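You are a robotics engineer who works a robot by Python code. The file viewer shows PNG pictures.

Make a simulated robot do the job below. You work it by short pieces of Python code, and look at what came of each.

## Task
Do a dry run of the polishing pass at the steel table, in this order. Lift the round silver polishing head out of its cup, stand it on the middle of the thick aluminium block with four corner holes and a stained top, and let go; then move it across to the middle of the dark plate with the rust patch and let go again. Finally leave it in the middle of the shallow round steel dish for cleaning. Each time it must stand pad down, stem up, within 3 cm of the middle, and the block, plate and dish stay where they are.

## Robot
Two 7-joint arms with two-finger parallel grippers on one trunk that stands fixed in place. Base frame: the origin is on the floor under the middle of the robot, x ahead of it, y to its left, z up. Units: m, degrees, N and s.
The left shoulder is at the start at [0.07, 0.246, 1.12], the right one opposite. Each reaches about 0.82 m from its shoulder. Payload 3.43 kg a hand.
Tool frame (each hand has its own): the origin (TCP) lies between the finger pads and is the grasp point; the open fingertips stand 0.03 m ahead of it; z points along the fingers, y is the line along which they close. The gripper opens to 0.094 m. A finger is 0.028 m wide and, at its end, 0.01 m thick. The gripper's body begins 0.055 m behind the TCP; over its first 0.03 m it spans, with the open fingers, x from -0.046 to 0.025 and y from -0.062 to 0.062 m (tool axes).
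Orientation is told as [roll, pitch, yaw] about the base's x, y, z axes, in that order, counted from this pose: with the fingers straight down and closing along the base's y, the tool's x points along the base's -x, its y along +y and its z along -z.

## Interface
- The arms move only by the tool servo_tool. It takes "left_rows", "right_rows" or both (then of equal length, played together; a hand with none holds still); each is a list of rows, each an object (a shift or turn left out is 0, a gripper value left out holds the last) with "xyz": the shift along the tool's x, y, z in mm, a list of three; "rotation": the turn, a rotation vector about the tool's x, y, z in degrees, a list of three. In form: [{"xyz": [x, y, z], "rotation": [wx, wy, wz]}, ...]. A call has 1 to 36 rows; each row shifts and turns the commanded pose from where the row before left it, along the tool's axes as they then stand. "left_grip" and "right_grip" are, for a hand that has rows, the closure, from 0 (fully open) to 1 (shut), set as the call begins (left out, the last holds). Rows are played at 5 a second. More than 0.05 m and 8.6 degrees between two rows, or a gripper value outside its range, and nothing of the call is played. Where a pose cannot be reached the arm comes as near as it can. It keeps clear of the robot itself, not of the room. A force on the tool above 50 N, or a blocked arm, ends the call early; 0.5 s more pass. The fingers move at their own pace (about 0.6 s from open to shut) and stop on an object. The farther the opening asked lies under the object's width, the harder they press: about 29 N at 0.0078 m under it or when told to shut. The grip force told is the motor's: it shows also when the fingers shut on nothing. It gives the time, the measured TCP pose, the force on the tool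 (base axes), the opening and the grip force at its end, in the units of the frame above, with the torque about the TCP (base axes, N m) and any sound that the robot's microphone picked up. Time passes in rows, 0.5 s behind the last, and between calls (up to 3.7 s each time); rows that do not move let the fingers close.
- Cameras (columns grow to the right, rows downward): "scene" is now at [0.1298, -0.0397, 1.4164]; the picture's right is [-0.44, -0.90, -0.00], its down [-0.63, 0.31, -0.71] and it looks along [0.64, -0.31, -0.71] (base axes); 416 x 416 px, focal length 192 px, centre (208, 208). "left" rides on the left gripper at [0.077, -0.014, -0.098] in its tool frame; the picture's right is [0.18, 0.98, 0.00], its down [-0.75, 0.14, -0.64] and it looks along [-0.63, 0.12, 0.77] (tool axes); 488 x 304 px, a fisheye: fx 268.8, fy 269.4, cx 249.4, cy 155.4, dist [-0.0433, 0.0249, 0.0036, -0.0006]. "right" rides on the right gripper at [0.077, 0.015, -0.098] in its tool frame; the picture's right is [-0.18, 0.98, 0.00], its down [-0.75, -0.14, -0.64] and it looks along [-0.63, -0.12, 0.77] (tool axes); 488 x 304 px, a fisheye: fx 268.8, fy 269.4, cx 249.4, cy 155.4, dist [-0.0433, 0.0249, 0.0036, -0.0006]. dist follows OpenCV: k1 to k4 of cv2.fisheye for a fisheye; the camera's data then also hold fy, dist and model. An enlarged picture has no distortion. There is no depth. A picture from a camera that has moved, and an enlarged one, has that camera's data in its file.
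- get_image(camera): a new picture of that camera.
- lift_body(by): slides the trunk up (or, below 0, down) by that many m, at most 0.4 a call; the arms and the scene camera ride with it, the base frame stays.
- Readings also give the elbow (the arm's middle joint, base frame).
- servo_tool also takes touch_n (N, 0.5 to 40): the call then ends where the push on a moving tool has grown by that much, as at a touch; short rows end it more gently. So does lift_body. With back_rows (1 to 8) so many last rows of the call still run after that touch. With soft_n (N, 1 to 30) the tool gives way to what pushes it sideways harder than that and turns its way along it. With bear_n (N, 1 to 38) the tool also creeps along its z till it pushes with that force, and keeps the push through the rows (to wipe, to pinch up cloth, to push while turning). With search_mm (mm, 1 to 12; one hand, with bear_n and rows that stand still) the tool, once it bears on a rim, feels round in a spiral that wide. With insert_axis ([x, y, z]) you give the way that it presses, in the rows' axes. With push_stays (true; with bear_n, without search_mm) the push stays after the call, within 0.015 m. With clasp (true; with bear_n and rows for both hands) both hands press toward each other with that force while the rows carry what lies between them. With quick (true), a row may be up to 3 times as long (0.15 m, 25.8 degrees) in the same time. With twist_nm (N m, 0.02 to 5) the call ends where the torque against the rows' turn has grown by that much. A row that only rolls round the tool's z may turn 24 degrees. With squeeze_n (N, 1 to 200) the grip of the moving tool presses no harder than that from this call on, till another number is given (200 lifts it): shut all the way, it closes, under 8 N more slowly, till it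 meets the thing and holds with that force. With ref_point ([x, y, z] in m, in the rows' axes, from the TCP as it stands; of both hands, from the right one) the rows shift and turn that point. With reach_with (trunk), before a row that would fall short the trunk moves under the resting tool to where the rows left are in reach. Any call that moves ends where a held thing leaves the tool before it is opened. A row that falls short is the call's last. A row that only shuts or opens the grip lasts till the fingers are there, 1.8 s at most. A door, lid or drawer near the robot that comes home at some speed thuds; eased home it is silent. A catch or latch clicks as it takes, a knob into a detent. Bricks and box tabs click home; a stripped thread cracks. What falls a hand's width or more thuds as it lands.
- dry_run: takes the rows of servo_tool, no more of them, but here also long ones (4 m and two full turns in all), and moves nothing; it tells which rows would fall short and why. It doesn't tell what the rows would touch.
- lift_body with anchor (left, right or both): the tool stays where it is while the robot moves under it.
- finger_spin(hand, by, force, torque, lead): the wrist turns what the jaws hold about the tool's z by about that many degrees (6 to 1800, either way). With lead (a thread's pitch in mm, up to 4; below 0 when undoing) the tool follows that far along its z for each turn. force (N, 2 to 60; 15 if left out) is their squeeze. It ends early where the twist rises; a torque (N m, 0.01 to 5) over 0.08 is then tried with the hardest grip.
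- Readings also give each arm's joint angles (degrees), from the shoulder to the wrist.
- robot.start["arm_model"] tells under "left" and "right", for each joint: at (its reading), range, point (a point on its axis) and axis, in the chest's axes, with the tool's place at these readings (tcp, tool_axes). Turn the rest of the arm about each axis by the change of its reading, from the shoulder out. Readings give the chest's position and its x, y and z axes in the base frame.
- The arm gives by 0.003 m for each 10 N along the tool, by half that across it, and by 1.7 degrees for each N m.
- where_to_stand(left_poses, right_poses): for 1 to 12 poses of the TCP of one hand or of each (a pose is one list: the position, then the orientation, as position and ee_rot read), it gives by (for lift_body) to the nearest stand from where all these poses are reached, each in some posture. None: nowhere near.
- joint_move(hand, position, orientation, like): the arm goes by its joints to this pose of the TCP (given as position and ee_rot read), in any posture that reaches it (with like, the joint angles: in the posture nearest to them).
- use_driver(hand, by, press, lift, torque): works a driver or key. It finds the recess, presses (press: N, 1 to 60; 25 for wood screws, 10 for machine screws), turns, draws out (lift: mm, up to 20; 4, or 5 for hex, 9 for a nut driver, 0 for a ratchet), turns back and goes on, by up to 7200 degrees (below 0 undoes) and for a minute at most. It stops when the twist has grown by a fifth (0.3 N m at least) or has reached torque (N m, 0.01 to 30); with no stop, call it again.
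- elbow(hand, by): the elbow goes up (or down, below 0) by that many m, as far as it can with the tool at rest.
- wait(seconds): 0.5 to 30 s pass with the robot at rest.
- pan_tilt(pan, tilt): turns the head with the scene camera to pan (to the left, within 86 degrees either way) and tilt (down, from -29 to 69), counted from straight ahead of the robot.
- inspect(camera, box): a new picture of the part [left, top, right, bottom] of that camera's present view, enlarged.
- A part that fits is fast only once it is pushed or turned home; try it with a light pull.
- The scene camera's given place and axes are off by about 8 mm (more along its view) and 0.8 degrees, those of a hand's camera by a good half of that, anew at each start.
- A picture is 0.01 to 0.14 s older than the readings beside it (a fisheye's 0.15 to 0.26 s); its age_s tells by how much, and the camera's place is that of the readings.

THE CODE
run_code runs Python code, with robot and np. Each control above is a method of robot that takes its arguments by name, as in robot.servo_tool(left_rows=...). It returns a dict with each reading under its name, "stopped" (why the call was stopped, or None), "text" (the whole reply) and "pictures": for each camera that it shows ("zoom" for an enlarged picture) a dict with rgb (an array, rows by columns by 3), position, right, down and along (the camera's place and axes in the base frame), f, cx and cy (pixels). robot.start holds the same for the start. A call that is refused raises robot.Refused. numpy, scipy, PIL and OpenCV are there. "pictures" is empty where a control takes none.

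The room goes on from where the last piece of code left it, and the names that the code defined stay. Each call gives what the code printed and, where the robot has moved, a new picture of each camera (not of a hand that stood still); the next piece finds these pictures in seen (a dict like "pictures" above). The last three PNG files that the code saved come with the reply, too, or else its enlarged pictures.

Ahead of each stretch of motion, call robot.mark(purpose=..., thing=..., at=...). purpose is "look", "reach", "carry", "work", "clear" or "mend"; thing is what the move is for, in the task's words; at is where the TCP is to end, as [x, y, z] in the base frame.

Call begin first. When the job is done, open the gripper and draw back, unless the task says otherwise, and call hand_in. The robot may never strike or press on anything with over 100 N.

Request:
begin()

```text
The code runs in /workdir/runs/start0.
t: 0.0
left_position: [0.4877, -0.0259, 1.1261]
left_ee_rot: [0.0, -0.1, 0.1]
left_force: [0.2, -0.8, 0.2]
left_torque: [0.01, 0.02, 0.0]
left_finger_gap: 0.0941
left_grip_force: 0.0
left_joint angles: [152.0, -10.5, 35.8, 73.3, 19.5, -93.3, 66.1]
left_elbow: [0.2232, 0.1748, 1.3602]
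right_position: [0.3125, -0.4363, 1.0861]
right_ee_rot: [0.1, -0.1, 0.1]
right_force: [0.8, -0.2, 0.1]
right_torque: [0.01, 0.01, -0.04]
right_finger_gap: 0.0941
right_grip_force: 0.1
right_joint angles: [111.8, 102.4, 99.8, 124.3, 30.6, 163.9, 131.0]
right_elbow: [0.0374, -0.5332, 1.1119]
trunk travel left (down, up): [-0.7, 0.14]
chest position: [0.0006, -0.0011, 1.12]
chest axes: [[1.0, 0.0004, -0.0001], [-0.0004, 1.0, 0.0002], [0.0001, -0.0002, 1.0]]
head pan, tilt: [-26.3, 44.8]
at 0 s; pictures: scene, right, left
```

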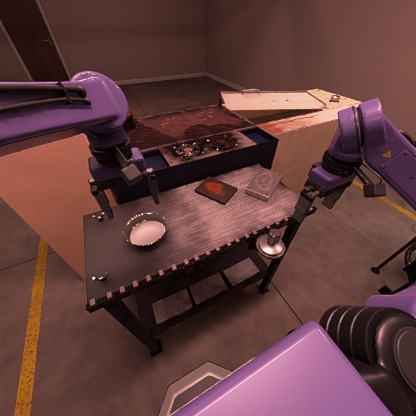

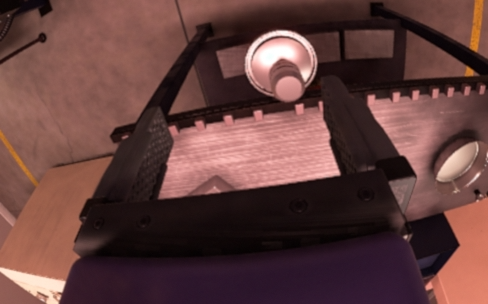

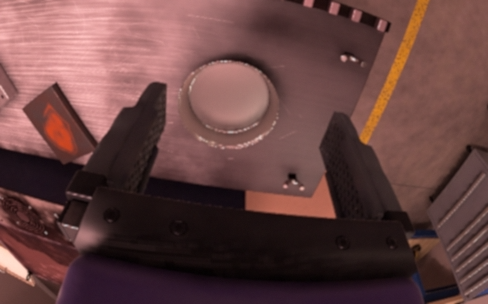

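```python
import numpy as np, json
from PIL import Image
s=robot.start
for k,v in s.items():
    if k not in('pictures','text'): print(k,v)
for c,p in s['pictures'].items():
    print(c,{k:v for k,v in p.items() if k!='rgb'})
z1=robot.inspect(camera='scene',box=[235,205,305,275])
z2=robot.inspect(camera='scene',box=[185,150,295,220])
z3=robot.inspect(camera='right',box=[220,10,340,130])
for z in (z1,z2,z3):
    print({k:v for k,v in z['pictures']['zoom'].items() if k!='rgb'}, z['pictures']['zoom']['rgb'].shape)
```

```text
stopped None
t 0.0
left_position [0.4877, -0.0259, 1.1261]
left_ee_rot [0.0, -0.1, 0.1]
left_force [0.2, -0.8, 0.2]
left_torque [0.01, 0.02, 0.0]
left_finger_gap 0.0941
left_grip_force 0.0
left_joint angles [152.0, -10.5, 35.8, 73.3, 19.5, -93.3, 66.1]
left_elbow [0.2232, 0.1748, 1.3602]
right_position [0.3125, -0.4363, 1.0861]
right_ee_rot [0.1, -0.1, 0.1]
right_force [0.8, -0.2, 0.1]
right_torque [0.01, 0.01, -0.04]
right_finger_gap 0.0941
right_grip_force 0.1
right_joint angles [111.8, 102.4, 99.8, 124.3, 30.6, 163.9, 131.0]
right_elbow [0.0374, -0.5332, 1.1119]
trunk travel left (down, up) [-0.7, 0.14]
chest position [0.0006, -0.0011, 1.12]
chest axes [[1.0, 0.0004, -0.0001], [-0.0004, 1.0, 0.0002], [0.0001, -0.0002, 1.0]]
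head pan, tilt [-26.3, 44.8]
arm_model {'left': {'at': [152.01, -10.54, 35.84, 73.35, 19.46, -93.31, 66.07], 'range': [[-66.0, 170.0], [-23.0, 147.0], [-147.0, 147.0], [2.0, 144.0], [-164.0, 164.0], [-164.0, 164.0], [-172.0, 172.0]], 'point': [[0.0699, 0.1773, 0.0], [0.0699, 0.2465, 0.0], [0.11, 0.2307, 0.0754], [0.2232, 0.1765, 0.2373], [0.313, 0.1116, 0.244], [0.4881, -0.0258, 0.1971], [0.4882, -0.0258, 0.1421]], 'axis': [[0.0, -1.0, 0.0002], [-0.8831, 0.0001, 0.4692], [-0.4613, 0.1828, -0.8682], [0.5867, 0.7969, -0.144], [-0.7699, 0.604, 0.2061], [-0.7916, -0.3515, 0.4999], [-0.0006, 0.0005, 1.0]], 'slides': [False, False, False, False, False, False, False], 'tcp': [0.4883, -0.0259, 0.0071], 'tool_axes': [[-1.0, -0.0006, -0.0006], [-0.0006, 1.0, -0.0005], [0.0006, -0.0005, -1.0]]}, 'right': {'at': [111.84, 102.42, 99.79, 124.34, 30.64, 163.87, 131.04], 'range': [[-66.0, 170.0], [-23.0, 147.0], [-147.0, 147.0], [2.0, 144.0], [-164.0, 164.0], [-164.0, 164.0], [-172.0, 172.0]], 'point': [[0.0699, -0.1768, 0.0001], [0.0699, -0.246, 0.0001], [0.0525, -0.3308, -0.0068], [0.0367, -0.5351, -0.0077], [0.1311, -0.5223, 0.0494], [0.3126, -0.4368, 0.1566], [0.3126, -0.4367, 0.1016]], 'axis': [[0.0, -1.0, 0.0002], [0.3721, -0.0002, -0.9282], [-0.1996, -0.9766, -0.0798], [-0.5209, 0.0368, 0.8528], [0.7979, 0.376, 0.4711], [0.6533, 0.5693, -0.4991], [0.0009, 0.0008, -1.0]], 'slides': [False, False, False, False, False, False, False], 'tcp': [0.3127, -0.4366, -0.0334], 'tool_axes': [[-1.0, -0.0005, -0.0009], [-0.0005, 1.0, 0.0008], [0.0009, 0.0008, -1.0]]}}
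scene {'position': array([ 0.1298, -0.0397,  1.4164]), 'right': array([-4.431e-01, -8.965e-01, -2.000e-04]), 'down': array([-0.6322,  0.3126, -0.709 ]), 'along': array([ 0.6356, -0.314 , -0.7052]), 'f': 192.3, 'cx': 208.0, 'cy': 208.0, 'age_s': 0.079}
right {'position': array([ 0.2363, -0.4231,  1.184 ]), 'right': array([ 0.1836,  0.983 , -0.0012]), 'down': array([ 0.754 , -0.1401,  0.6418]), 'along': array([ 0.6307, -0.1188, -0.7668]), 'f': 268.8, 'cx': 249.4, 'cy': 155.4, 'fy': 269.4, 'dist': array([-0.0433,  0.0249,  0.0036, -0.0006]), 'model': 'fisheye', 'age_s': 0.229}
left {'position': array([ 0.4114, -0.0408,  1.226 ]), 'right': array([-1.875e-01,  9.822e-01,  2.000e-04]), 'down': array([0.7529, 0.1435, 0.6423]), 'along': array([ 0.6308,  0.1206, -0.7665]), 'f': 268.8, 'cx': 249.4, 'cy': 155.4, 'fy': 269.4, 'dist': array([-0.0433,  0.0249,  0.0036, -0.0006]), 'model': 'fisheye', 'age_s': 0.198}
{'position': array([ 0.1298, -0.0397,  1.4164]), 'right': array([-4.431e-01, -8.965e-01, -2.000e-04]), 'down': array([-0.6322,  0.3126, -0.709 ]), 'along': array([ 0.6356, -0.314 , -0.7052]), 'f': 1143.1, 'cx': -160.5, 'cy': 17.8, 'age_s': 0.079} (416, 416, 3)
{'position': array([ 0.1298, -0.0397,  1.4164]), 'right': array([-4.431e-01, -8.965e-01, -2.000e-04]), 'down': array([-0.6322,  0.3126, -0.709 ]), 'along': array([ 0.6356, -0.314 , -0.7052]), 'f': 727.4, 'cx': 87.0, 'cy': 295.0, 'age_s': 0.079} (416, 416, 3)
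{'position': array([ 0.2363, -0.4231,  1.184 ]), 'right': array([ 0.1836,  0.983 , -0.0012]), 'down': array([ 0.754 , -0.1401,  0.6418]), 'along': array([ 0.6307, -0.1188, -0.7668]), 'f': 898.7, 'cx': 120.2, 'cy': 573.1, 'age_s': 0.229} (488, 488, 3)
at 0 s; pictures: 002_zoom.png, 003_zoom.png, 004_zoom.png
```

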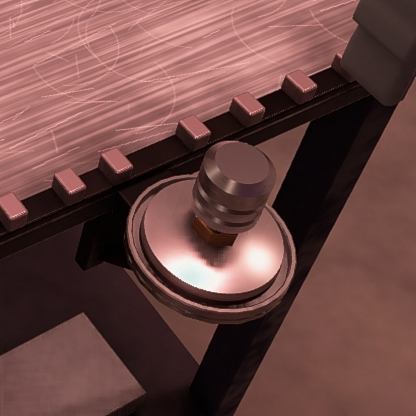

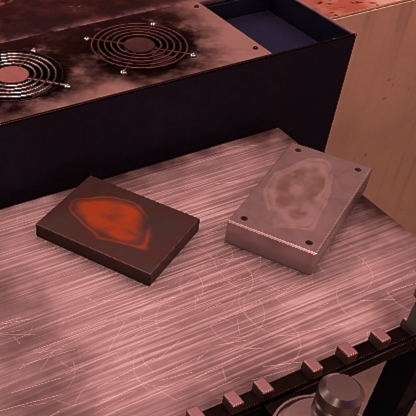

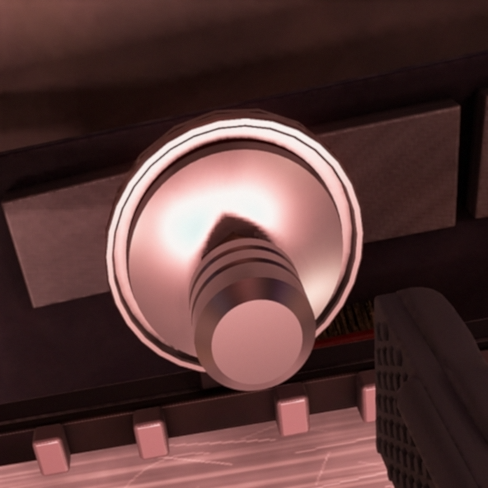

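```python
import cv2
def ray(p,u,v):
    if p.get('model')=='fisheye':
        K=np.array([[p['f'],0,p['cx']],[0,p['fy'],p['cy']],[0,0,1.]])
        x,y=cv2.fisheye.undistortPoints(np.array([[[u,v]]],float),K,np.array(p['dist'],float))[0,0]
    else:
        x=(u-p['cx'])/p['f']; y=(v-p['cy'])/p['f']
    d=x*np.array(p['right'])+y*np.array(p['down'])+np.array(p['along'])
    return np.array(p['position'],float), d/np.linalg.norm(d)
def tri(*rs):
    A=np.zeros((3,3));b=np.zeros(3)
    for o,d in rs:
        M=np.eye(3)-np.outer(d,d);A+=M;b+=M@o
    X=np.linalg.solve(A,b)
    return X,[round(float(np.linalg.norm(np.cross(X-o,d))),4) for o,d in rs]
def onz(p,u,v,z):
    o,d=ray(p,u,v); return o+d*(z-o[2])/d[2]
def proj(p,X):
    d=np.array(X)-p['position']; x,y,z=d@p['right'],d@p['down'],d@p['along']
    if p.get('model')=='fisheye':
        K=np.array([[p['f'],0,p['cx']],[0,p['fy'],p['cy']],[0,0,1.]])
        return cv2.fisheye.distortPoints(np.array([[[x/z,y/z]]]),K,np.array(p['dist'],float))[0,0]
    return np.array([p['cx']+p['f']*x/z,p['cy']+p['f']*y/z])
Z1,Z2,Z3=[z['pictures']['zoom'] for z in (z1,z2,z3)]
print('knob top',tri(ray(Z1,239,163),ray(Z3,257,342)))
Z4=robot.inspect(camera='scene',box=[110,195,180,265])['pictures']['zoom']
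Z5=robot.inspect(camera='left',box=[165,40,295,170])['pictures']['zoom']
Z6=robot.inspect(camera='left',box=[0,55,120,175])['pictures']['zoom']
```

```text
knob top (array([ 0.37335131, -0.40403395,  0.92095979]), [0.0053, 0.0053])
at 0 s; pictures: 005_zoom.png, 006_zoom.png, 007_zoom.png
```

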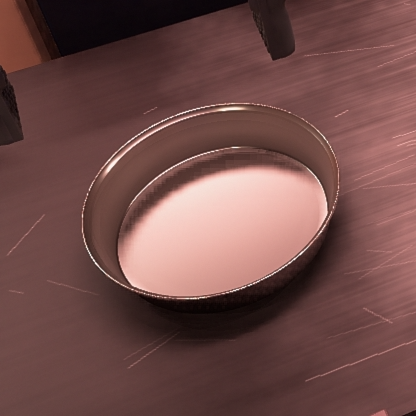

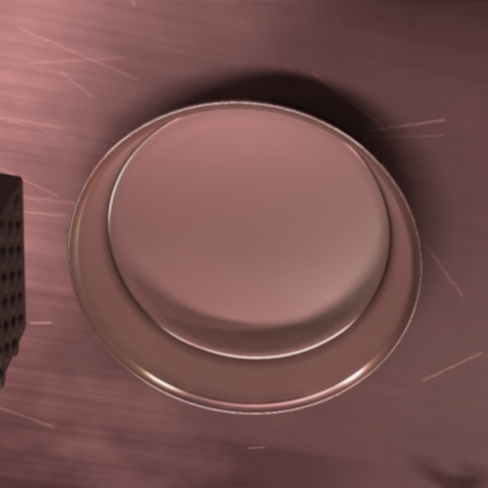

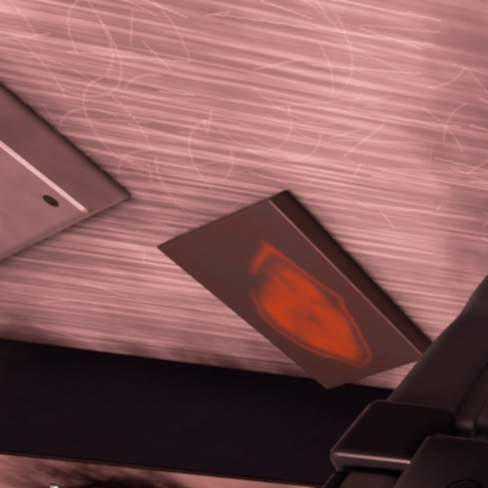

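```python
np.set_printoptions(precision=4,suppress=True)
for n,a,b in [('A',(92,177),(328,388)),('B',(199,219),(158,247)),('C',(150,276),(270,199)),('Cb',(150,285),(287,191)),('D',(37,225),(423,355)),('blk top',(226,222),(85,211)),('blk bot',(226,241),(130,197)),('hole',(244,218),(50,200))]:
    print(n,*tri(ray(Z2,*a),ray(Z6,*b)))
from scipy.optimize import least_squares
def fitcirc(obs,x0):
    def res(x):
        r=[]
        for p,pts in obs:
            for u,v in pts:
                P=onz(p,u,v,x[2]); r.append(np.linalg.norm(P[:2]-x[:2])-x[3])
        return r
    o=least_squares(res,x0); return o.x,np.std(o.fun)
print('rim',fitcirc([(Z4,[(82,220),(100,168),(150,127),(235,103),(300,120),(339,175),(320,232),(260,282),(185,299),(110,278)]),(Z5,[(68,255),(100,160),(235,101),(350,138),(422,265),(370,372),(250,414),(130,375)])],[.55,0,.85,.08]))
print('floor',fitcirc([(Z4,[(118,250),(140,195),(195,158),(250,148),(305,165),(327,205)]),(Z5,[(109,225),(135,150),(140,305),(250,358),(345,325),(390,240),(375,175)])],[.55,0,.85,.08]))
print('cup rim',fitcirc([(Z1,[(126,228),(145,190),(185,174),(283,222),(297,260),(270,303),(225,313),(160,290)]),(Z3,[(107,250),(145,160),(245,118),(330,155),(362,240),(335,315),(150,345)])],[.37,-.4,.85,.05]))
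print('disc',fitcirc([(Z1,[(143,225),(160,190),(283,250),(265,281),(220,292),(165,268)]),(Z3,[(130,255),(165,178),(245,149),(315,180),(342,245),(160,335)])],[.37,-.4,.85,.05]))
print('knob top',fitcirc([(Z1,[(208,160),(237,141),(268,166),(240,185)]),(Z3,[(211,345),(258,299),(303,340),(258,385)])],[.37,-.4,.92,.01]))
```

```text
A [ 0.8106 -0.3832  0.8673] [0.002, 0.002]
B [ 0.6704 -0.4534  0.8748] [0.0023, 0.0023]
C [ 0.6131 -0.3543  0.874 ] [0.0013, 0.0013]
Cb [ 0.615  -0.3562  0.8565] [0.0024, 0.0024]
D [ 0.7369 -0.2751  0.8818] [0.0022, 0.0022]
blk top [ 0.6352 -0.4648  0.8931] [0.0013, 0.0013]
blk bot [ 0.6445 -0.4775  0.852 ] [0.002, 0.002]
hole [ 0.6344 -0.4894  0.8894] [0.0023, 0.0023]
rim (array([ 0.6004, -0.0347,  0.9042,  0.0715]), np.float64(0.001095402368793506))
floor (array([ 0.596 , -0.0353,  0.8816,  0.059 ]), np.float64(0.0006689420808868485))
cup rim (array([ 0.3735, -0.4047,  0.8502,  0.0486]), np.float64(0.0035986742882606537))
disc (array([ 0.3731, -0.4035,  0.8587,  0.0403]), np.float64(0.003763387150712888))
knob top (array([ 0.3726, -0.4046,  0.9226,  0.0156]), np.float64(0.004108523691425991))
at 0 s; pictures: none, as the robot has not moved
```

```python
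from scipy.spatial.transform import Rotation as Rot
R0=np.diag([-1.,1,-1])
def Rof(e): return Rot.from_euler('xyz',e,degrees=True).as_matrix()@R0
state=dict(robot.start)
def pose(h): return np.array(state[h+'_position'],float),Rof(state[h+'_ee_rot'])
def rows_from(h,poses):
    p,R=pose(h); rows=[]
    for q,Q in poses:
        rows.append({'xyz':[float(x) for x in R.T@(np.array(q)-p)*1000],'rotation':[float(x) for x in Rot.from_matrix(R.T@Q).as_rotvec(degrees=True)]})
        p,R=np.array(q),Q
    return rows
for nm,pts in [('blk',[(226+0,222),(314,254),(371,168),(293,143)])]:
    P=np.array([onz(Z2,u,v,0.895) for u,v in pts]);print(P,P.mean(0))
P=np.array([onz(Z2,u,v,0.895) for u,v in [(244,218),(309,243),(358,170),(298,150)]]);print(P,P.mean(0))
P=np.array([onz(Z2,u,v,0.876) for u,v in [(92,177),(199,219),(150,276),(37,225)]]);print(P,P.mean(0))
for yaw in (0,):
    Q=Rof([0,0,yaw])
    way=[(.373,-.404,.99),(.373,-.404,.905),(.373,-.404,1.0),(.68,-.555,1.0),(.68,-.555,.955),(.68,-.555,1.0),(.71,-.365,.99),(.71,-.365,.94),(.71,-.365,1.0),(.6,-.25,1.0)]
    r=robot.dry_run(right_rows=rows_from('right',[(w,Q) for w in way]))
    print(r['text'])
```

```text
[[ 0.635  -0.4646  0.895 ]
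 [ 0.5475 -0.5189  0.895 ]
 [ 0.6436 -0.684   0.895 ]
 [ 0.7309 -0.6323  0.895 ]] [ 0.6392 -0.5749  0.895 ]
[[ 0.6319 -0.487   0.895 ]
 [ 0.5644 -0.5256  0.895 ]
 [ 0.6474 -0.6668  0.895 ]
 [ 0.7151 -0.6281  0.895 ]] [ 0.6397 -0.5769  0.895 ]
[[ 0.8029 -0.3793  0.876 ]
 [ 0.6721 -0.4547  0.876 ]
 [ 0.6128 -0.3543  0.876 ]
 [ 0.7465 -0.2793  0.876 ]] [ 0.7086 -0.3669  0.876 ]
right hand would fall short: row 4, 5, 6, 7, 8, 9 (row 4: the arm is stretched; short by 0.062 m and 0.0 degrees; another posture of the arm reaches the last pose; with reach_with the robot looks for a place from which the rows are in reach)
at 0 s; pictures: scene
```

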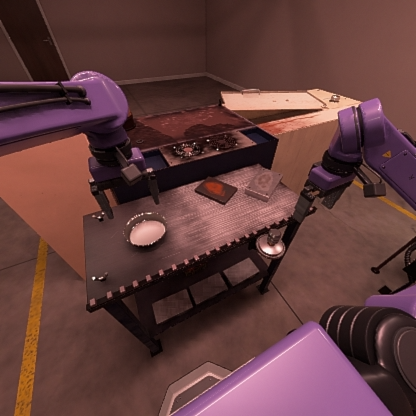

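```python
def chain(way,h='right',n=3):
    # subdivide
    p,R=pose(h); out=[]
    for q,e in way:
        out.append((np.array(q),Rof(e)))
    return out
for t in (15,20,25,30,35):
  for y0 in (0,-20):
    way=[((.34,-.404,.98),(0,-t,y0)),((.373,-.404,.905),(0,-t,y0)),((.373,-.404,1.0),(0,-t,y0)),((.64,-.576,1.0),(0,-t,-28)),((.64,-.576,.955),(0,-t,-28)),((.62,-.566,1.0),(0,-t,-28)),((.64,-.576,.955),(0,-t,-28)),((.64,-.576,.99),(0,-t,-28)),((.71,-.367,.99),(0,-t,-12)),((.71,-.367,.935),(0,-t,-12)),((.71,-.367,1.0),(0,-t,-12)),((.6,-.035,1.0),(0,-t,15)),((.6,-.035,.93),(0,-t,15))]
    r=robot.dry_run(right_rows=rows_from('right',chain(way)))
    print(t,y0,r['text'])
```

```text
15 0 right hand would fall short: row 4, 5, 6, 7, 8, 9, 10, 11, 12, 13 (row 4: joint 1, 7 at its end (1 is at the shoulder); short by 0.217 m and 19.0 degrees; the last pose is in reach with the trunk moved by 0.05 m; with reach_with the robot looks for a place from which the rows are in reach)
15 -20 right hand would fall short: row 4, 5, 6, 7, 8, 9, 10, 11, 12, 13 (row 4: joint 1, 7 at its end (1 is at the shoulder); short by 0.284 m and 7.0 degrees; the last pose is in reach with the trunk moved by 0.05 m; with reach_with the robot looks for a place from which the rows are in reach)
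20 0 right hand would fall short: row 4, 5, 6, 7, 8, 9, 10, 11, 12, 13 (row 4: joint 1, 7 at its end (1 is at the shoulder); short by 0.211 m and 19.0 degrees; the last pose is in reach with the trunk moved by 0.05 m; with reach_with the robot looks for a place from which the rows are in reach)
20 -20 right hand would fall short: row 4, 5, 6, 7, 8, 9, 10, 11, 12, 13 (row 4: joint 1, 7 at its end (1 is at the shoulder); short by 0.281 m and 7.0 degrees; the last pose is in reach with the trunk moved by 0.05 m; with reach_with the robot looks for a place from which the rows are in reach)
25 0 right hand would fall short: row 1, 4, 5, 6, 7, 8, 9, 10, 11, 12, 13 (row 1: joint 4 at its end (1 is at the shoulder); short by 0.006 m and 1.0 degrees; the last pose is in reach with the trunk moved by 0.1 m; with reach_with the robot looks for a place from which the rows are in reach)
25 -20 right hand would fall short: row 1, 2, 4, 5, 6, 7, 8, 9, 10, 11, 12, 13 (row 1: joint 4, 7 at its end (1 is at the shoulder); short by 0.019 m and 5.0 degrees; the last pose is in reach with the trunk moved by 0.1 m; with reach_with the robot looks for a place from which the rows are in reach)
30 0 right hand would fall short: row 1, 4, 5, 6, 7, 8, 9, 10, 11, 12, 13 (row 1: joint 4 at its end (1 is at the shoulder); short by 0.019 m and 5.0 degrees; the last pose is in reach with the trunk moved by 0.1 m; with reach_with the robot looks for a place from which the rows are in reach)
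30 -20 right hand would fall short: row 1, 2, 3, 4, 5, 6, 7, 8, 9, 10, 11, 12, 13 (row 1: joint 4, 7 at its end (1 is at the shoulder); short by 0.032 m and 10.0 degrees; the last pose is in reach with the trunk moved by 0.1 m; with reach_with the robot looks for a place from which the rows are in reach)
35 0 right hand would fall short: row 1, 2, 3, 4, 5, 6, 7, 8, 9, 10, 11, 12, 13 (row 1: joint 4 at its end (1 is at the shoulder); short by 0.03 m and 9.0 degrees; the last pose is in reach with the trunk moved by 0.1 m; with reach_with the robot looks for a place from which the rows are in reach)
35 -20 right hand would fall short: row 1, 2, 3, 4, 5, 6, 7, 8, 9, 10, 11, 12, 13 (row 1: joint 4, 7 at its end (1 is at the shoulder); short by 0.041 m and 14.0 degrees; the last pose is in reach with the trunk moved by 0.1 m; with reach_with the robot looks for a place from which the rows are in reach)
at 0 s; pictures: scene
```

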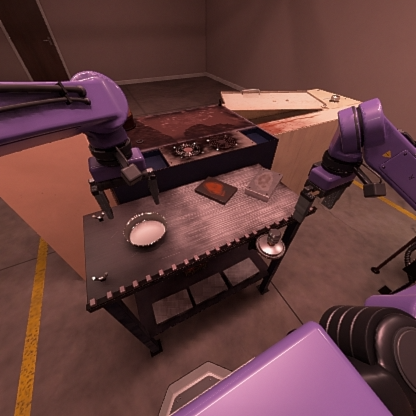

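```python
AM=robot.start['arm_model']
def fk(h,q,full=False):
    m=AM[h]; T=np.eye(4); pts=[]
    for i in range(7):
        a=np.array(m['axis'][i]);a=a/np.linalg.norm(a);p=np.array(m['point'][i])
        pts.append(T[:3,:3]@p+T[:3,3])
        R=Rot.from_rotvec(a*np.radians(q[i]-m['at'][i])).as_matrix()
        M=np.eye(4);M[:3,:3]=R;M[:3,3]=p-R@p
        T=T@M
    P=T[:3,:3]@np.array(m['tcp'])+T[:3,3]; R=T[:3,:3]@np.array(m['tool_axes']).T
    if full: return P,R,np.array(pts)
    return P,R
CH=np.array([0.0006,-0.0011,1.12])
def ik(h,P,R,q0,ch=CH,w=0.0005,margin=3):
    rg=np.array(AM[h]['range']); lo,hi=rg[:,0]+margin,rg[:,1]-margin
    q0=np.clip(q0,lo+1e-3,hi-1e-3)
    def res(q):
        p,r=fk(h,q)
        return np.r_[(p+ch-P)*100,Rot.from_matrix(r@R.T).as_rotvec()*20,(q-q0)*w]
    o=least_squares(res,q0,bounds=(lo,hi),max_nfev=60)
    return o.x,np.linalg.norm(o.fun[:6])
rng=np.random.default_rng(0)
def sols(h,P,e,ch=CH,n=30):
    rg=np.array(AM[h]['range']);out=[]
    for i in range(n):
        q,err=ik(h,np.array(P),Rof(e),rng.uniform(rg[:,0],rg[:,1]),ch)
        if err<0.05: out.append(q)
    return out
np.set_printoptions(precision=3,suppress=True,linewidth=150)
for P,e in [((.373,-.404,.905),(0,-25,0)),((.64,-.576,.955),(0,-25,-28)),((.71,-.367,.935),(0,-25,-12)),((.6,-.035,.93),(0,-25,15))]:
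    print(P,e)
    S=sols('right',P,e)
    for q in sorted(S,key=lambda q:(np.sign(q[5]),q[2])): print('  ',q.round(0),(fk('right',q,True)[2][3]+CH).round(2))
```

```text
(0.373, -0.404, 0.905) (0, -25, 0)
   [ -63.   62. -121.  139.  -89.  -86.   50.] [-0.02 -0.51  1.05]
   [114. 117.  62. 139. -89. -84.  50.] [-0.02 -0.52  1.06]
   [ 73. 113.  95. 139. -89. -66.  50.] [-0.01 -0.52  1.15]
   [ 45. 117. 118. 139. -89. -53.  50.] [ 0.   -0.52  1.21]
   [ 36. 119. 125. 139. -89. -48.  50.] [ 0.01 -0.51  1.23]
   [ 27. 123. 132. 139. -89. -42.  49.] [ 0.02 -0.5   1.25]
   [ 17. 129. 138. 139. -89. -33.  49.] [ 0.04 -0.48  1.29]
   [  4. 140. 144. 139. -89. -19.  49.] [ 0.08 -0.45  1.33]
   [138. -20. -44. 139. -91.  58.  49.] [ 0.27 -0.17  1.31]
   [138. -20. -44. 139. -91.  58.  49.] [ 0.27 -0.17  1.31]
   [145. -13. -40. 139. -91.  48.  49.] [ 0.25 -0.2   1.34]
   [148.  -9. -38. 139. -91.  42.  49.] [ 0.24 -0.22  1.35]
   [167.  17. -33. 139. -92.   9.  51.] [ 0.16 -0.35  1.38]
   [151. 137.  37. 139.  16. 115. 155.] [-0.01 -0.46  0.93]
   [148. 135.  38. 139.  19. 112. 158.] [-0.01 -0.47  0.95]
   [137. 127.  44. 139.  30. 100. 169.] [-0.02 -0.49  0.99]
   [  85.  113.   85.  139.   52.   71. -169.] [-0.02 -0.52  1.13]
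   [  80.  113.   90.  139.   53.   69. -168.] [-0.02 -0.52  1.14]
   [  58.  115.  108.  139.   59.   59. -162.] [-0.   -0.52  1.18]
   [  50.  116.  114.  139.   61.   56. -160.] [ 0.   -0.52  1.19]
   [  33.  121.  127.  139.   67.   46. -155.] [ 0.02 -0.51  1.24]
(0.64, -0.576, 0.955) (0, -25, -28)
   [ -61.  127. -144.   57.  -52.  -62.   41.] [ 0.25 -0.47  1.19]
   [ -63.  126. -139.   57.  -56.  -64.   43.] [ 0.24 -0.47  1.18]
   [ -63.  126. -139.   57.  -56.  -64.   43.] [ 0.24 -0.47  1.18]
   [  74.    4. -119.   57.  161.  -99.    6.] [ 0.35 -0.29  1.06]
   [116.  11. -44.  57.  62. -53.  -9.] [ 0.33 -0.32  1.22]
   [119.  14. -38.  57.  51. -50.  -7.] [ 0.32 -0.33  1.23]
   [124.  23. -21.  57.  21. -46.   5.] [ 0.3  -0.37  1.24]
   [125.  26. -16.  57.  12. -46.   9.] [ 0.3  -0.38  1.25]
   [127.  36.   0.  57. -15. -48.  23.] [ 0.28 -0.42  1.24]
   [126.  41.  10.  57. -28. -52.  30.] [ 0.27 -0.43  1.23]
   [122.  50.  29.  57. -47. -59.  39.] [ 0.25 -0.46  1.2 ]
   [110.  58.  56.  57. -64. -70.  46.] [ 0.24 -0.48  1.16]
   [106.  59.  64.  57. -67. -72.  47.] [ 0.24 -0.48  1.15]
   [ 93.  61.  85.  57. -76. -79.  49.] [ 0.24 -0.49  1.13]
   [  62.   53.  144.   57. -100.  -98.   49.] [ 0.25 -0.47  1.05]
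   [  62.   14. -144.   57.  -57.  109.  132.] [ 0.33 -0.34  1.01]
   [ 110.    6.  -56.   57. -131.   60.  135.] [ 0.35 -0.3   1.2 ]
   [126.  29. -12.  57. 161.  46. 169.] [ 0.29 -0.39  1.24]
   [126.  29. -12.  57. 161.  46. 169.] [ 0.29 -0.39  1.24]
   [126.  29. -12.  57. 161.  46. 169.] [ 0.29 -0.39  1.24]
   [126.  29. -12.  57. 161.  46. 169.] [ 0.29 -0.39  1.24]
(0.71, -0.367, 0.935) (0, -25, -12)
   [108. -15. -52.  60.  84. -58. -12.] [ 0.35 -0.19  1.19]
   [117.  -5. -29.  60.  52. -47.  -5.] [ 0.34 -0.23  1.23]
   [121.   9.  -6.  60.  10. -42.  13.] [ 0.33 -0.29  1.24]
   [121.  18.   9.  60. -15. -44.  26.] [ 0.32 -0.33  1.24]
   [121.  18.   9.  60. -15. -44.  27.] [ 0.32 -0.33  1.24]
   [117.  28.  27.  60. -39. -51.  40.] [ 0.31 -0.37  1.22]
   [117.  29.  30.  60. -42. -52.  41.] [ 0.31 -0.38  1.21]
   [112.  34.  42.  60. -53. -58.  46.] [ 0.31 -0.39  1.2 ]
   [ 72.  39. 122.  60. -96. -93.  55.] [ 0.3  -0.41  1.06]
   [ 117.   29.   30.   60.  110.   52. -167.] [ 0.31 -0.38  1.21]
   [ 111.   35.   45.   60.   93.   59. -165.] [ 0.31 -0.4   1.19]
   [ 103.   40.   63.   60.   76.   67. -166.] [ 0.31 -0.41  1.16]
   [ 101.   41.   66.   60.   74.   69. -166.] [ 0.31 -0.42  1.16]
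   [  96.   42.   77.   60.   64.   74. -168.] [ 0.3  -0.42  1.14]
   [  92.   43.   83.   60.   59.   77. -169.] [ 0.3  -0.42  1.13]
   [  92.   43.   84.   60.   59.   77. -169.] [ 0.3  -0.42  1.13]
(0.6, -0.035, 0.93) (0, -25, 15)
   [139. -20.  13.  88.  11. -26.  12.] [ 0.27 -0.14  1.31]
   [118.  14.  50.  88. -66. -53.  69.] [ 0.33 -0.3   1.24]
   [112.  18.  59.  88. -72. -61.  72.] [ 0.34 -0.31  1.21]
   [ 92.  25.  85.  88. -84. -82.  76.] [ 0.35 -0.34  1.13]
   [ 81.  24.  98.  88. -89. -93.  77.] [ 0.34 -0.34  1.08]
   [ 80.  24.  99.  88. -90. -93.  77.] [ 0.34 -0.34  1.08]
   [ 127.    6.   39.   88.  104.   42. -141.] [ 0.32 -0.26  1.27]
   [ 121.   11.   46.   88.   91.   50. -139.] [ 0.33 -0.28  1.25]
   [ 117.   15.   52.   88.   83.   55. -140.] [ 0.33 -0.3   1.23]
   [ 116.   16.   53.   88.   82.   56. -140.] [ 0.33 -0.3   1.23]
   [ 107.   21.   66.   88.   68.   67. -143.] [ 0.34 -0.32  1.19]
   [ 106.   21.   67.   88.   66.   68. -144.] [ 0.34 -0.33  1.19]
   [  95.   24.   81.   88.   52.   80. -149.] [ 0.35 -0.34  1.14]
   [  94.   24.   83.   88.   51.   81. -150.] [ 0.35 -0.34  1.13]
   [  87.   25.   91.   88.   42.   87. -154.] [ 0.35 -0.34  1.1 ]
   [ 52.   9. 137.  88. -11. 121. 169.] [ 0.31 -0.27  0.96]
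   [ 52.   9. 137.  88. -11. 121. 169.] [ 0.31 -0.27  0.96]
at 0 s; pictures: none, as the robot has not moved
```

```python
for t in (20,25):
  for y0 in (120,150,170):
    way=[((.33,-.42,1.04),(0,t/3,y0/2)),((.35,-.404,.99),(0,t,y0)),((.373,-.404,.905),(0,t,y0)),((.373,-.404,1.0),(0,t,y0)),((.64,-.576,1.0),(0,t,150)),((.64,-.576,.95),(0,t,150)),((.64,-.576,.99),(0,t,150)),((.71,-.367,.99),(0,t,165)),((.71,-.367,.93),(0,t,165)),((.71,-.367,1.0),(0,t,165)),((.6,-.035,1.0),(0,t,180)),((.6,-.035,.92),(0,t,180)),((.55,-.035,1.06),(0,t,180))]
    r=robot.dry_run(right_rows=rows_from('right',chain(way)))
    print(t,y0,r['text'])
print(r.keys())
```

```text
20 120 right hand would fall short: row 11, 12, 13 (row 11: the arm would meet the other arm; short by 0.064 m and 3.0 degrees; the last pose is in reach with the trunk moved by -0.3 m; with reach_with the robot looks for a place from which the rows are in reach)
20 150 right hand would fall short: row 11, 12, 13 (row 11: the arm would meet the other arm; short by 0.073 m and 3.0 degrees; the last pose is in reach with the trunk moved by -0.3 m; with reach_with the robot looks for a place from which the rows are in reach)
20 170 right hand would fall short: row 11, 12, 13 (row 11: the arm would meet the other arm; short by 0.076 m and 3.0 degrees; the last pose is in reach with the trunk moved by -0.3 m; with reach_with the robot looks for a place from which the rows are in reach)
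25 120 right hand would fall short: row 11, 12, 13 (row 11: the arm would meet the other arm; short by 0.088 m and 4.0 degrees; the last pose is in reach with the trunk moved by -0.3 m; with reach_with the robot looks for a place from which the rows are in reach)
25 150 right hand would fall short: row 2, 11, 12, 13 (row 2: joint 4 at its end (1 is at the shoulder); short by 0.006 m and 7.0 degrees; the last pose is in reach with the trunk moved by -0.3 m; with reach_with the robot looks for a place from which the rows are in reach)
25 170 right hand would fall short: row 11, 12, 13 (row 11: the arm would meet the other arm; short by 0.093 m and 4.0 degrees; the last pose is in reach with the trunk moved by -0.3 m; with reach_with the robot looks for a place from which the rows are in reach)
dict_keys(['stopped', 'text', 'right hand would fall short', 'pictures'])
at 0 s; pictures: scene
```

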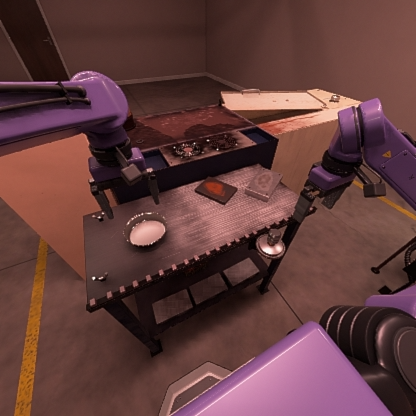

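```python
from scipy.interpolate import PchipInterpolator
def smooth(u): return u*u*(3-2*u)
def line(h,P,e,n,e0=None,ease=smooth):
    p0=np.array(state[h+'_position']); 
    e0=np.array(state[h+'_ee_rot'] if e0 is None else e0,float); e=np.array(e,float)
    e0[2]+=360*np.round((e[2]-e0[2])/360)
    return [(p0+(np.array(P)-p0)*ease(i/n),Rof(e0+(e-e0)*ease(i/n))) for i in range(1,n+1)]
def chk(rows): return max(np.linalg.norm(r['xyz']) for r in rows),max(np.linalg.norm(r['rotation']) for r in rows)
def upd(r):
    state.update({k:v for k,v in r.items() if k!='pictures'}); print(r['text']); return r
def trap(u,a=0.2):
    v=1/(1-a)
    if u<a: return v*u*u/(2*a)
    if u>1-a: return 1-v*(1-u)**2/(2*a)
    return v*(u-a/2)
PRE=(0.358,-0.394,0.985); E1=(0,20,145)
rows=rows_from('right',line('right',PRE,E1,23,ease=trap)); print(chk(rows))
d=robot.dry_run(right_rows=rows); print(d['text'])
if 'short' not in d['text']:
    robot.mark(purpose='reach',thing='polishing head',at=list(PRE))
    r=upd(robot.servo_tool(right_rows=rows,right_grip=0.0))
```

```text
(np.float64(6.449040003440458), np.float64(7.95181814164404))
every row is in reach
t: 5.2
left_position: [0.4878, -0.0261, 1.1261]
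left_ee_rot: [0.0, -0.1, 0.1]
left_force: [0.8, -0.1, 0.4]
left_torque: [0.02, -0.01, -0.02]
left_finger_gap: 0.0941
left_grip_force: 0.0
left_joint angles: [151.9, -10.6, 35.7, 73.8, 19.2, -92.6, 65.8]
left_elbow: [0.2204, 0.1776, 1.3613]
right_position: [0.3577, -0.3957, 0.9859]
right_ee_rot: [0.0, 20.0, 145.0]
right_force: [0.0, 0.0, -0.5]
right_torque: [0.03, -0.01, -0.01]
right_finger_gap: 0.0941
right_grip_force: 0.1
right_joint angles: [94.5, 105.3, 94.9, 141.9, 42.2, 109.8, 35.3]
right_elbow: [0.0227, -0.5369, 1.1218]
right joints allow a turn about the tool's z of: [140.0, -210.0]
trunk travel left (down, up): [-0.7, 0.14]
chest position: [0.0002, -0.0016, 1.1224]
chest axes: [[1.0, 0.0, 0.0], [0.0, 1.0, 0.0002], [0.0, -0.0002, 1.0]]
head pan, tilt: [-26.3, 44.8]
at 5 s; pictures: scene, right
```

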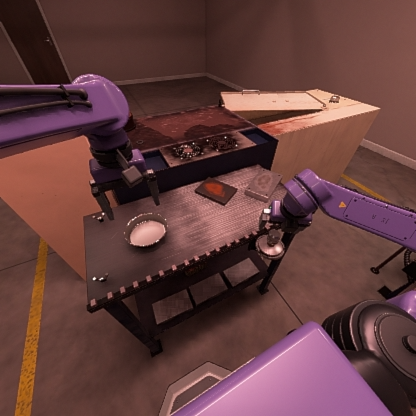

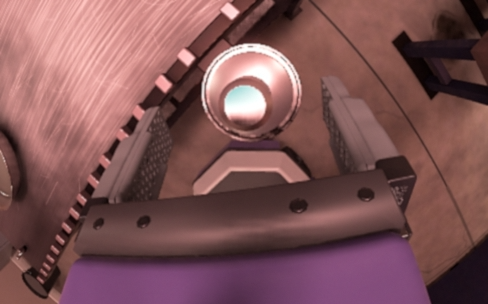

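```python
S1=dict(seen)
Z7=robot.inspect(camera='right',box=[190,30,314,154])['pictures']['zoom']
Z8=robot.inspect(camera='scene',box=[235,200,305,270])['pictures']['zoom']
for z in (Z7,Z8): print({k:v for k,v in z.items() if k!='rgb'})
```

```text
{'position': array([ 0.382, -0.429,  1.104]), 'right': array([-0.705, -0.706, -0.063]), 'down': array([-0.679,  0.647,  0.347]), 'along': array([-0.204,  0.288, -0.936]), 'f': 949.4, 'cx': 233.3, 'cy': 492.9, 'age_s': 0.231}
{'position': array([ 0.13, -0.04,  1.42]), 'right': array([-0.443, -0.896, -0.   ]), 'down': array([-0.632,  0.313, -0.709]), 'along': array([ 0.636, -0.314, -0.705]), 'f': 1143.1, 'cx': -160.5, 'cy': 47.5, 'age_s': 0.081}
at 5 s; pictures: 031_zoom.png, 032_zoom.png
```

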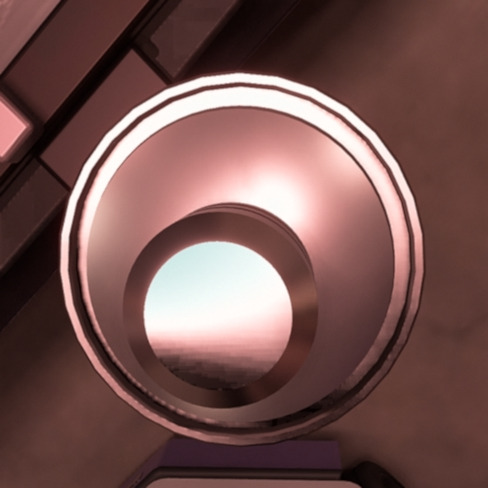

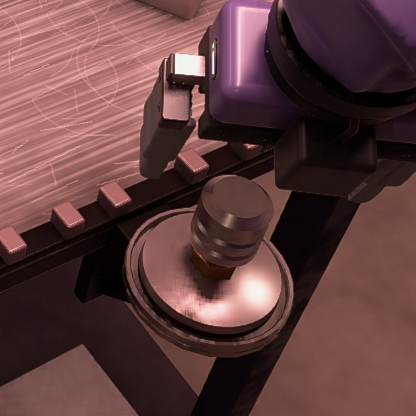

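```python
print(tri(ray(Z3,257,342),ray(Z7,218,315)), tri(ray(Z1,239,163),ray(Z7,218,315)))
def up(z,name,k=2,box=None):
    im=Image.fromarray(z['rgb'])
    if box: im=im.crop(box)
    im.resize((im.width*k,im.height*k),Image.BICUBIC).save(name)
up(Z3,'a.png',3,(90,100,390,400)); up(Z7,'b.png',2); up(Z1,'c.png',4,(110,120,320,330))
```

```text
(array([ 0.369, -0.4  ,  0.919]), [0.0039, 0.0039]) (array([ 0.372, -0.398,  0.933]), [0.0015, 0.0015])
at 5 s; pictures: a.png, b.png, c.png
```

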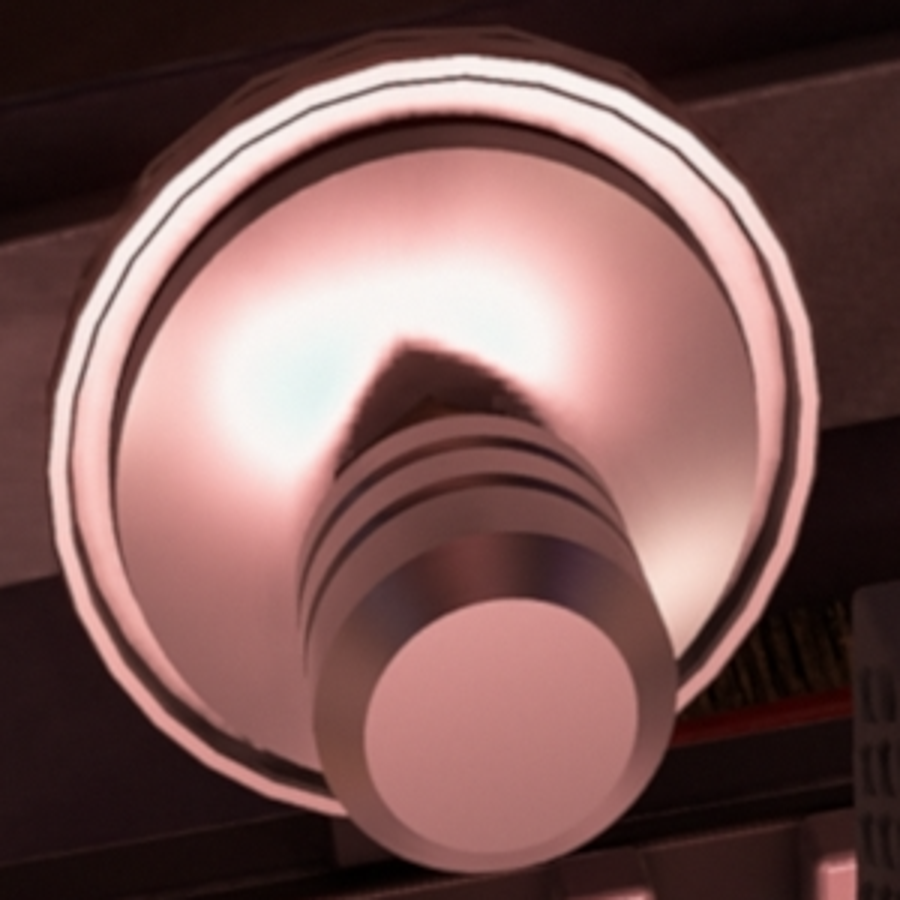

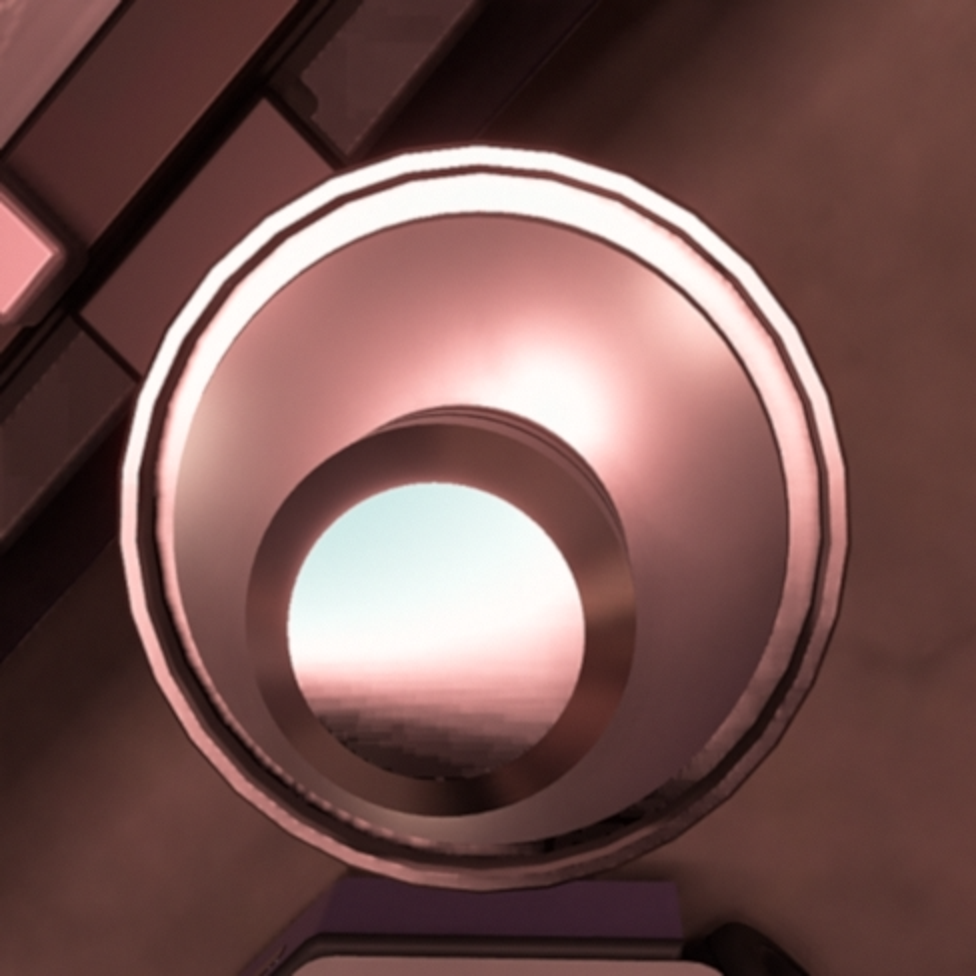

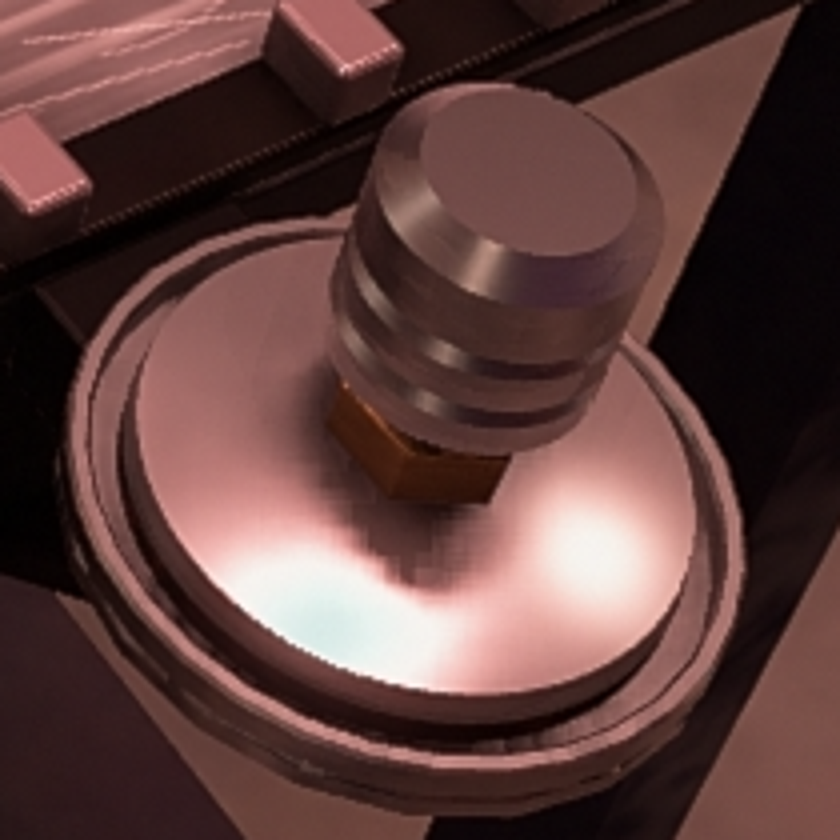

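```python
def A_(pts): return [(90+(u+.5)/3-.5,100+(v+.5)/3-.5) for u,v in pts]
def B_(pts): return [((u+.5)/2-.5,(v+.5)/2-.5) for u,v in pts]
def C_(pts): return [(110+(u+.5)/4-.5,120+(v+.5)/4-.5) for u,v in pts]
circ={
 'ktop':([.37,-.40,.92,.015],[('right',Z3,A_([(364,738),(510,599),(638,715),(495,853),(405,640),(600,630)])),('right',Z7,B_([(288,630),(435,482),(585,630),(437,778)])),('scene',Z1,C_([(420,150),(500,86),(637,195),(560,254),(470,230)]))]),
 'ksh':([.37,-.40,.915,.02],[('right',Z3,A_([(313,715),(505,531),(678,695),(485,873)])),('right',Z7,B_([(246,620),(440,422),(636,620),(442,816)])),('scene',Z1,C_([(373,165),(430,265),(545,307),(665,225)]))]),
 'disc':([.37,-.40,.86,.04],[('right',Z3,A_([(117,490),(200,260),(460,148),(680,235),(759,420),(230,730)])),('right',Z7,B_([(174,530),(480,213),(788,520),(265,305),(700,305)])),('scene',Z1,C_([(136,410),(200,280),(250,600),(500,694),(640,645),(696,520)]))]),
 'cup':([.37,-.40,.85,.048],[('right',Z3,A_([(49,470),(465,55),(819,400),(150,720),(760,635)])),('right',Z7,B_([(121,515),(480,146),(850,510),(485,889)])),('scene',Z1,C_([(68,420),(270,218),(744,560),(500,771)]))]),
 'drim':([.6,-.035,.9,.07],[('scene',Z4,[(82,220),(100,168),(150,127),(235,103),(300,120),(339,175),(320,232),(260,282),(185,299),(110,278)]),('left',Z5,[(68,255),(100,160),(235,101),(350,138),(422,265),(370,372),(250,414),(130,375)])]),
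 'dfloor':([.6,-.035,.88,.06],[('scene',Z4,[(118,250),(140,195),(195,158),(250,148),(305,165),(327,205)]),('left',Z5,[(109,225),(135,150),(140,305),(250,358),(345,325),(390,240),(375,175)])]),
}
ptsobs={
 'A':[('scene',Z2,(92,177)),('left',Z6,(328,388))],'B':[('scene',Z2,(199,219)),('left',Z6,(158,247))],
 'C':[('scene',Z2,(150,276)),('left',Z6,(270,199))],'D':[('scene',Z2,(37,225)),('left',Z6,(423,355))],
 'Cb':[('scene',Z2,(150,285)),('left',Z6,(287,191))],
 'bt':[('scene',Z2,(226,222)),('left',Z6,(85,211))],'bb':[('scene',Z2,(226,241)),('left',Z6,(130,197))],'h1':[('scene',Z2,(244,218)),('left',Z6,(50,200))]}
same_z=[['A','B','C','D'],['bt','h1'],['Cb','bb']]
cams=['scene','left','right']; sig={'scene':(0.005,0.5),'left':(0.003,0.3),'right':(0.003,0.3)}
def corr(p,e):
    B=np.array([p['right'],p['down'],p['along']]).T
    B2=B@Rot.from_rotvec(np.radians(e[3:])).as_matrix()
    q=dict(p); q['position']=np.array(p['position'])+B@e[:3]; q['right'],q['down'],q['along']=B2.T
    return q
def BA():
    cn=list(circ);pn=list(ptsobs)
    x0=np.r_[np.zeros(18),np.concatenate([circ[c][0] for c in cn]),np.concatenate([tri(*[ray(p,*uv) for _,p,uv in ptsobs[k]])[0] for k in pn])]
    def unp(x):
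        E={c:x[6*i:6*i+6] for i,c in enumerate(cams)}
        C={c:x[18+4*i:22+4*i] for i,c in enumerate(cn)}
        o=18+4*len(cn)
        P={c:x[o+3*i:o+3*i+3] for i,c in enumerate(pn)}
        return E,C,P
    def res(x):
        E,C,P=unp(x); r=[]
        for c in cams: r+=list(E[c][:3]/sig[c][0])+list(E[c][3:]/sig[c][1])
        for c in cn:
            for cam,p,pts in circ[c][1]:
                q=corr(p,E[cam])
                for u,v in pts:
                    X=onz(q,u,v,C[c][2]); r.append((np.linalg.norm(X[:2]-C[c][:2])-C[c][3])/0.001)
        for k in pn:
            for cam,p,uv in ptsobs[k]:
                r+=list((proj(corr(p,E[cam]),P[k])-uv)/1.5)
        for g in same_z:
            for k in g[1:]: r.append((P[k][2]-P[g[0]][2])/0.0005)
        for a,b in [('ktop','ksh'),('ktop','disc'),('drim','dfloor')]: r+=list((C[a][:2]-C[b][:2])/0.0005)
        return np.array(r)
    o=least_squares(res,x0,x_scale='jac'); sd=np.sqrt(np.diag(np.linalg.inv(o.jac.T@o.jac)))
    print('rms',np.sqrt(np.mean(o.fun**2)))
    out=unp(o.x); so=unp(sd)
    np.set_printoptions(precision=4)
    for D,S in zip(out,so):
        for k in D: print(k,D[k],'+-',S[k])
    return out
E,C,P=BA()
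```

```text
rms 0.4130627286796981
scene [ 0.0014  0.0041 -0.0015 -0.3419  0.1391  0.1327] +- [0.0036 0.0031 0.0032 0.259  0.2819 0.2551]
left [ 0.001  -0.0024  0.0006  0.1226  0.0371  0.192 ] +- [0.0025 0.0024 0.0029 0.2563 0.2561 0.2319]
right [ 0.0041  0.001  -0.0016  0.0804  0.0948  0.0317] +- [0.0011 0.0017 0.0024 0.2381 0.2383 0.2837]
ktop [ 0.3667 -0.4001  0.9255  0.0141] +- [0.0008 0.0004 0.0036 0.0003]
ksh [ 0.3667 -0.4     0.9206  0.0191] +- [0.0008 0.0005 0.0036 0.0004]
disc [ 0.3665 -0.4003  0.8597  0.0393] +- [0.0008 0.0004 0.0041 0.0004]
cup [ 0.3667 -0.3998  0.8533  0.0477] +- [0.0008 0.0005 0.0042 0.0005]
drim [ 0.6066 -0.0339  0.8858  0.074 ] +- [0.0057 0.0027 0.0063 0.0011]
dfloor [ 0.6065 -0.034   0.8549  0.0627] +- [0.0057 0.0028 0.0069 0.0011]
A [ 0.8071 -0.3839  0.8607] +- [0.0098 0.0054 0.0071]
B [ 0.6723 -0.4619  0.8607] +- [0.0075 0.0064 0.0071]
C [ 0.6142 -0.3605  0.8607] +- [0.0064 0.0049 0.0071]
D [ 0.7483 -0.2841  0.8607] +- [0.0087 0.0041 0.0071]
Cb [ 0.6172 -0.3636  0.8404] +- [0.0065 0.005  0.0075]
bt [ 0.6365 -0.474   0.8798] +- [0.0069 0.0065 0.0068]
bb [ 0.6439 -0.4834  0.8404] +- [0.0071 0.0067 0.0075]
h1 [ 0.6326 -0.4936  0.8798] +- [0.0068 0.0067 0.0068]
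at 5 s; pictures: none, as the robot has not moved
```

```python
G=(0.3652,-0.3990,0.910)
rows=rows_from('right',line('right',G,E1,8)); print(chk(rows))
robot.mark(purpose='reach',thing='polishing head',at=list(G))
r=upd(robot.servo_tool(right_rows=rows))
if not r['stopped'] and np.linalg.norm(r['right_force'])<4:
    r=upd(robot.servo_tool(right_rows=[{}],right_grip=1.0))
```

```text
(np.float64(14.015732535775863), np.float64(0.0))
t: 7.2
left_position: [0.4878, -0.0262, 1.126]
left_ee_rot: [0.0, -0.1, 0.1]
left_force: [-0.3, 0.2, -0.3]
left_torque: [0.0, 0.01, 0.01]
left_finger_gap: 0.0941
left_grip_force: 0.1
left_joint angles: [151.9, -10.6, 35.7, 73.8, 19.2, -92.6, 65.8]
left_elbow: [0.2204, 0.1776, 1.3613]
right_position: [0.3659, -0.3995, 0.9107]
right_ee_rot: [0.0, 20.0, 144.9]
right_force: [-0.1, 0.1, -0.5]
right_torque: [-0.04, 0.0, 0.03]
right_finger_gap: 0.0941
right_grip_force: 0.1
right_joint angles: [90.4, 104.4, 82.2, 140.3, 36.4, 94.9, 45.2]
right_elbow: [0.0293, -0.5335, 1.1182]
right joints allow a turn about the tool's z of: [130.0, -220.0]
trunk travel left (down, up): [-0.7, 0.14]
chest position: [0.0003, -0.0017, 1.1223]
chest axes: [[1.0, 0.0, -0.0001], [0.0, 1.0, 0.0002], [0.0001, -0.0002, 1.0]]
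head pan, tilt: [-26.3, 44.8]
t: 8.4
left_position: [0.4877, -0.026, 1.126]
left_ee_rot: [0.0, -0.1, 0.1]
left_force: [-0.3, 0.2, 0.4]
left_mean force: [0.01, -0.07, -0.13]
left_torque: [-0.02, 0.0, 0.01]
left_finger_gap: 0.0941
left_grip_force: 0.0
left_joint angles: [151.9, -10.6, 35.7, 73.8, 19.2, -92.6, 65.8]
left_elbow: [0.2204, 0.1776, 1.3613]
right_position: [0.3656, -0.3992, 0.9104]
right_ee_rot: [-0.3, 19.8, 144.8]
right_force: [-0.8, 1.1, 0.4]
right_mean force: [0.05, -0.34, 0.41]
right_torque: [-0.05, -0.02, -0.02]
right_finger_gap: 0.0398
right_grip_force: 29.3
right_joint angles: [90.5, 104.5, 82.0, 140.3, 36.6, 94.7, 45.3]
right_elbow: [0.0299, -0.5354, 1.1208]
right joints allow a turn about the tool's z of: [130.0, -220.0]
trunk travel left (down, up): [-0.7, 0.14]
chest position: [0.0001, -0.0015, 1.1223]
chest axes: [[1.0, 0.0, 0.0], [0.0, 1.0, 0.0001], [0.0, -0.0001, 1.0]]
head pan, tilt: [-26.3, 44.8]
at 8 s; pictures: scene, right
```

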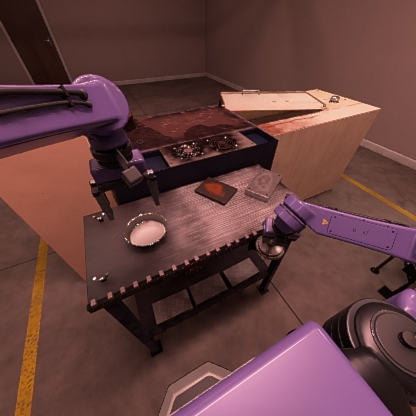

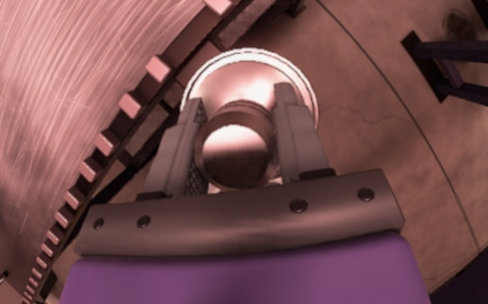

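```python
S2=dict(seen)
Z9=robot.inspect(camera='right',box=[170,36,330,196])['pictures']['zoom']
Z10=robot.inspect(camera='scene',box=[235,200,305,270])['pictures']['zoom']
up(Z9,'a.png',2); up(Z10,'b.png',2)
print({k:v for k,v in Z9.items() if k!='rgb'})
```

```text
{'position': array([ 0.3892, -0.4338,  1.0279]), 'right': array([-0.7088, -0.7024, -0.0646]), 'down': array([-0.6753,  0.6493,  0.3497]), 'along': array([-0.2038,  0.2916, -0.9346]), 'f': 731.2, 'cx': 241.8, 'cy': 368.0, 'age_s': 0.242}
at 8 s; pictures: a.png, b.png
```

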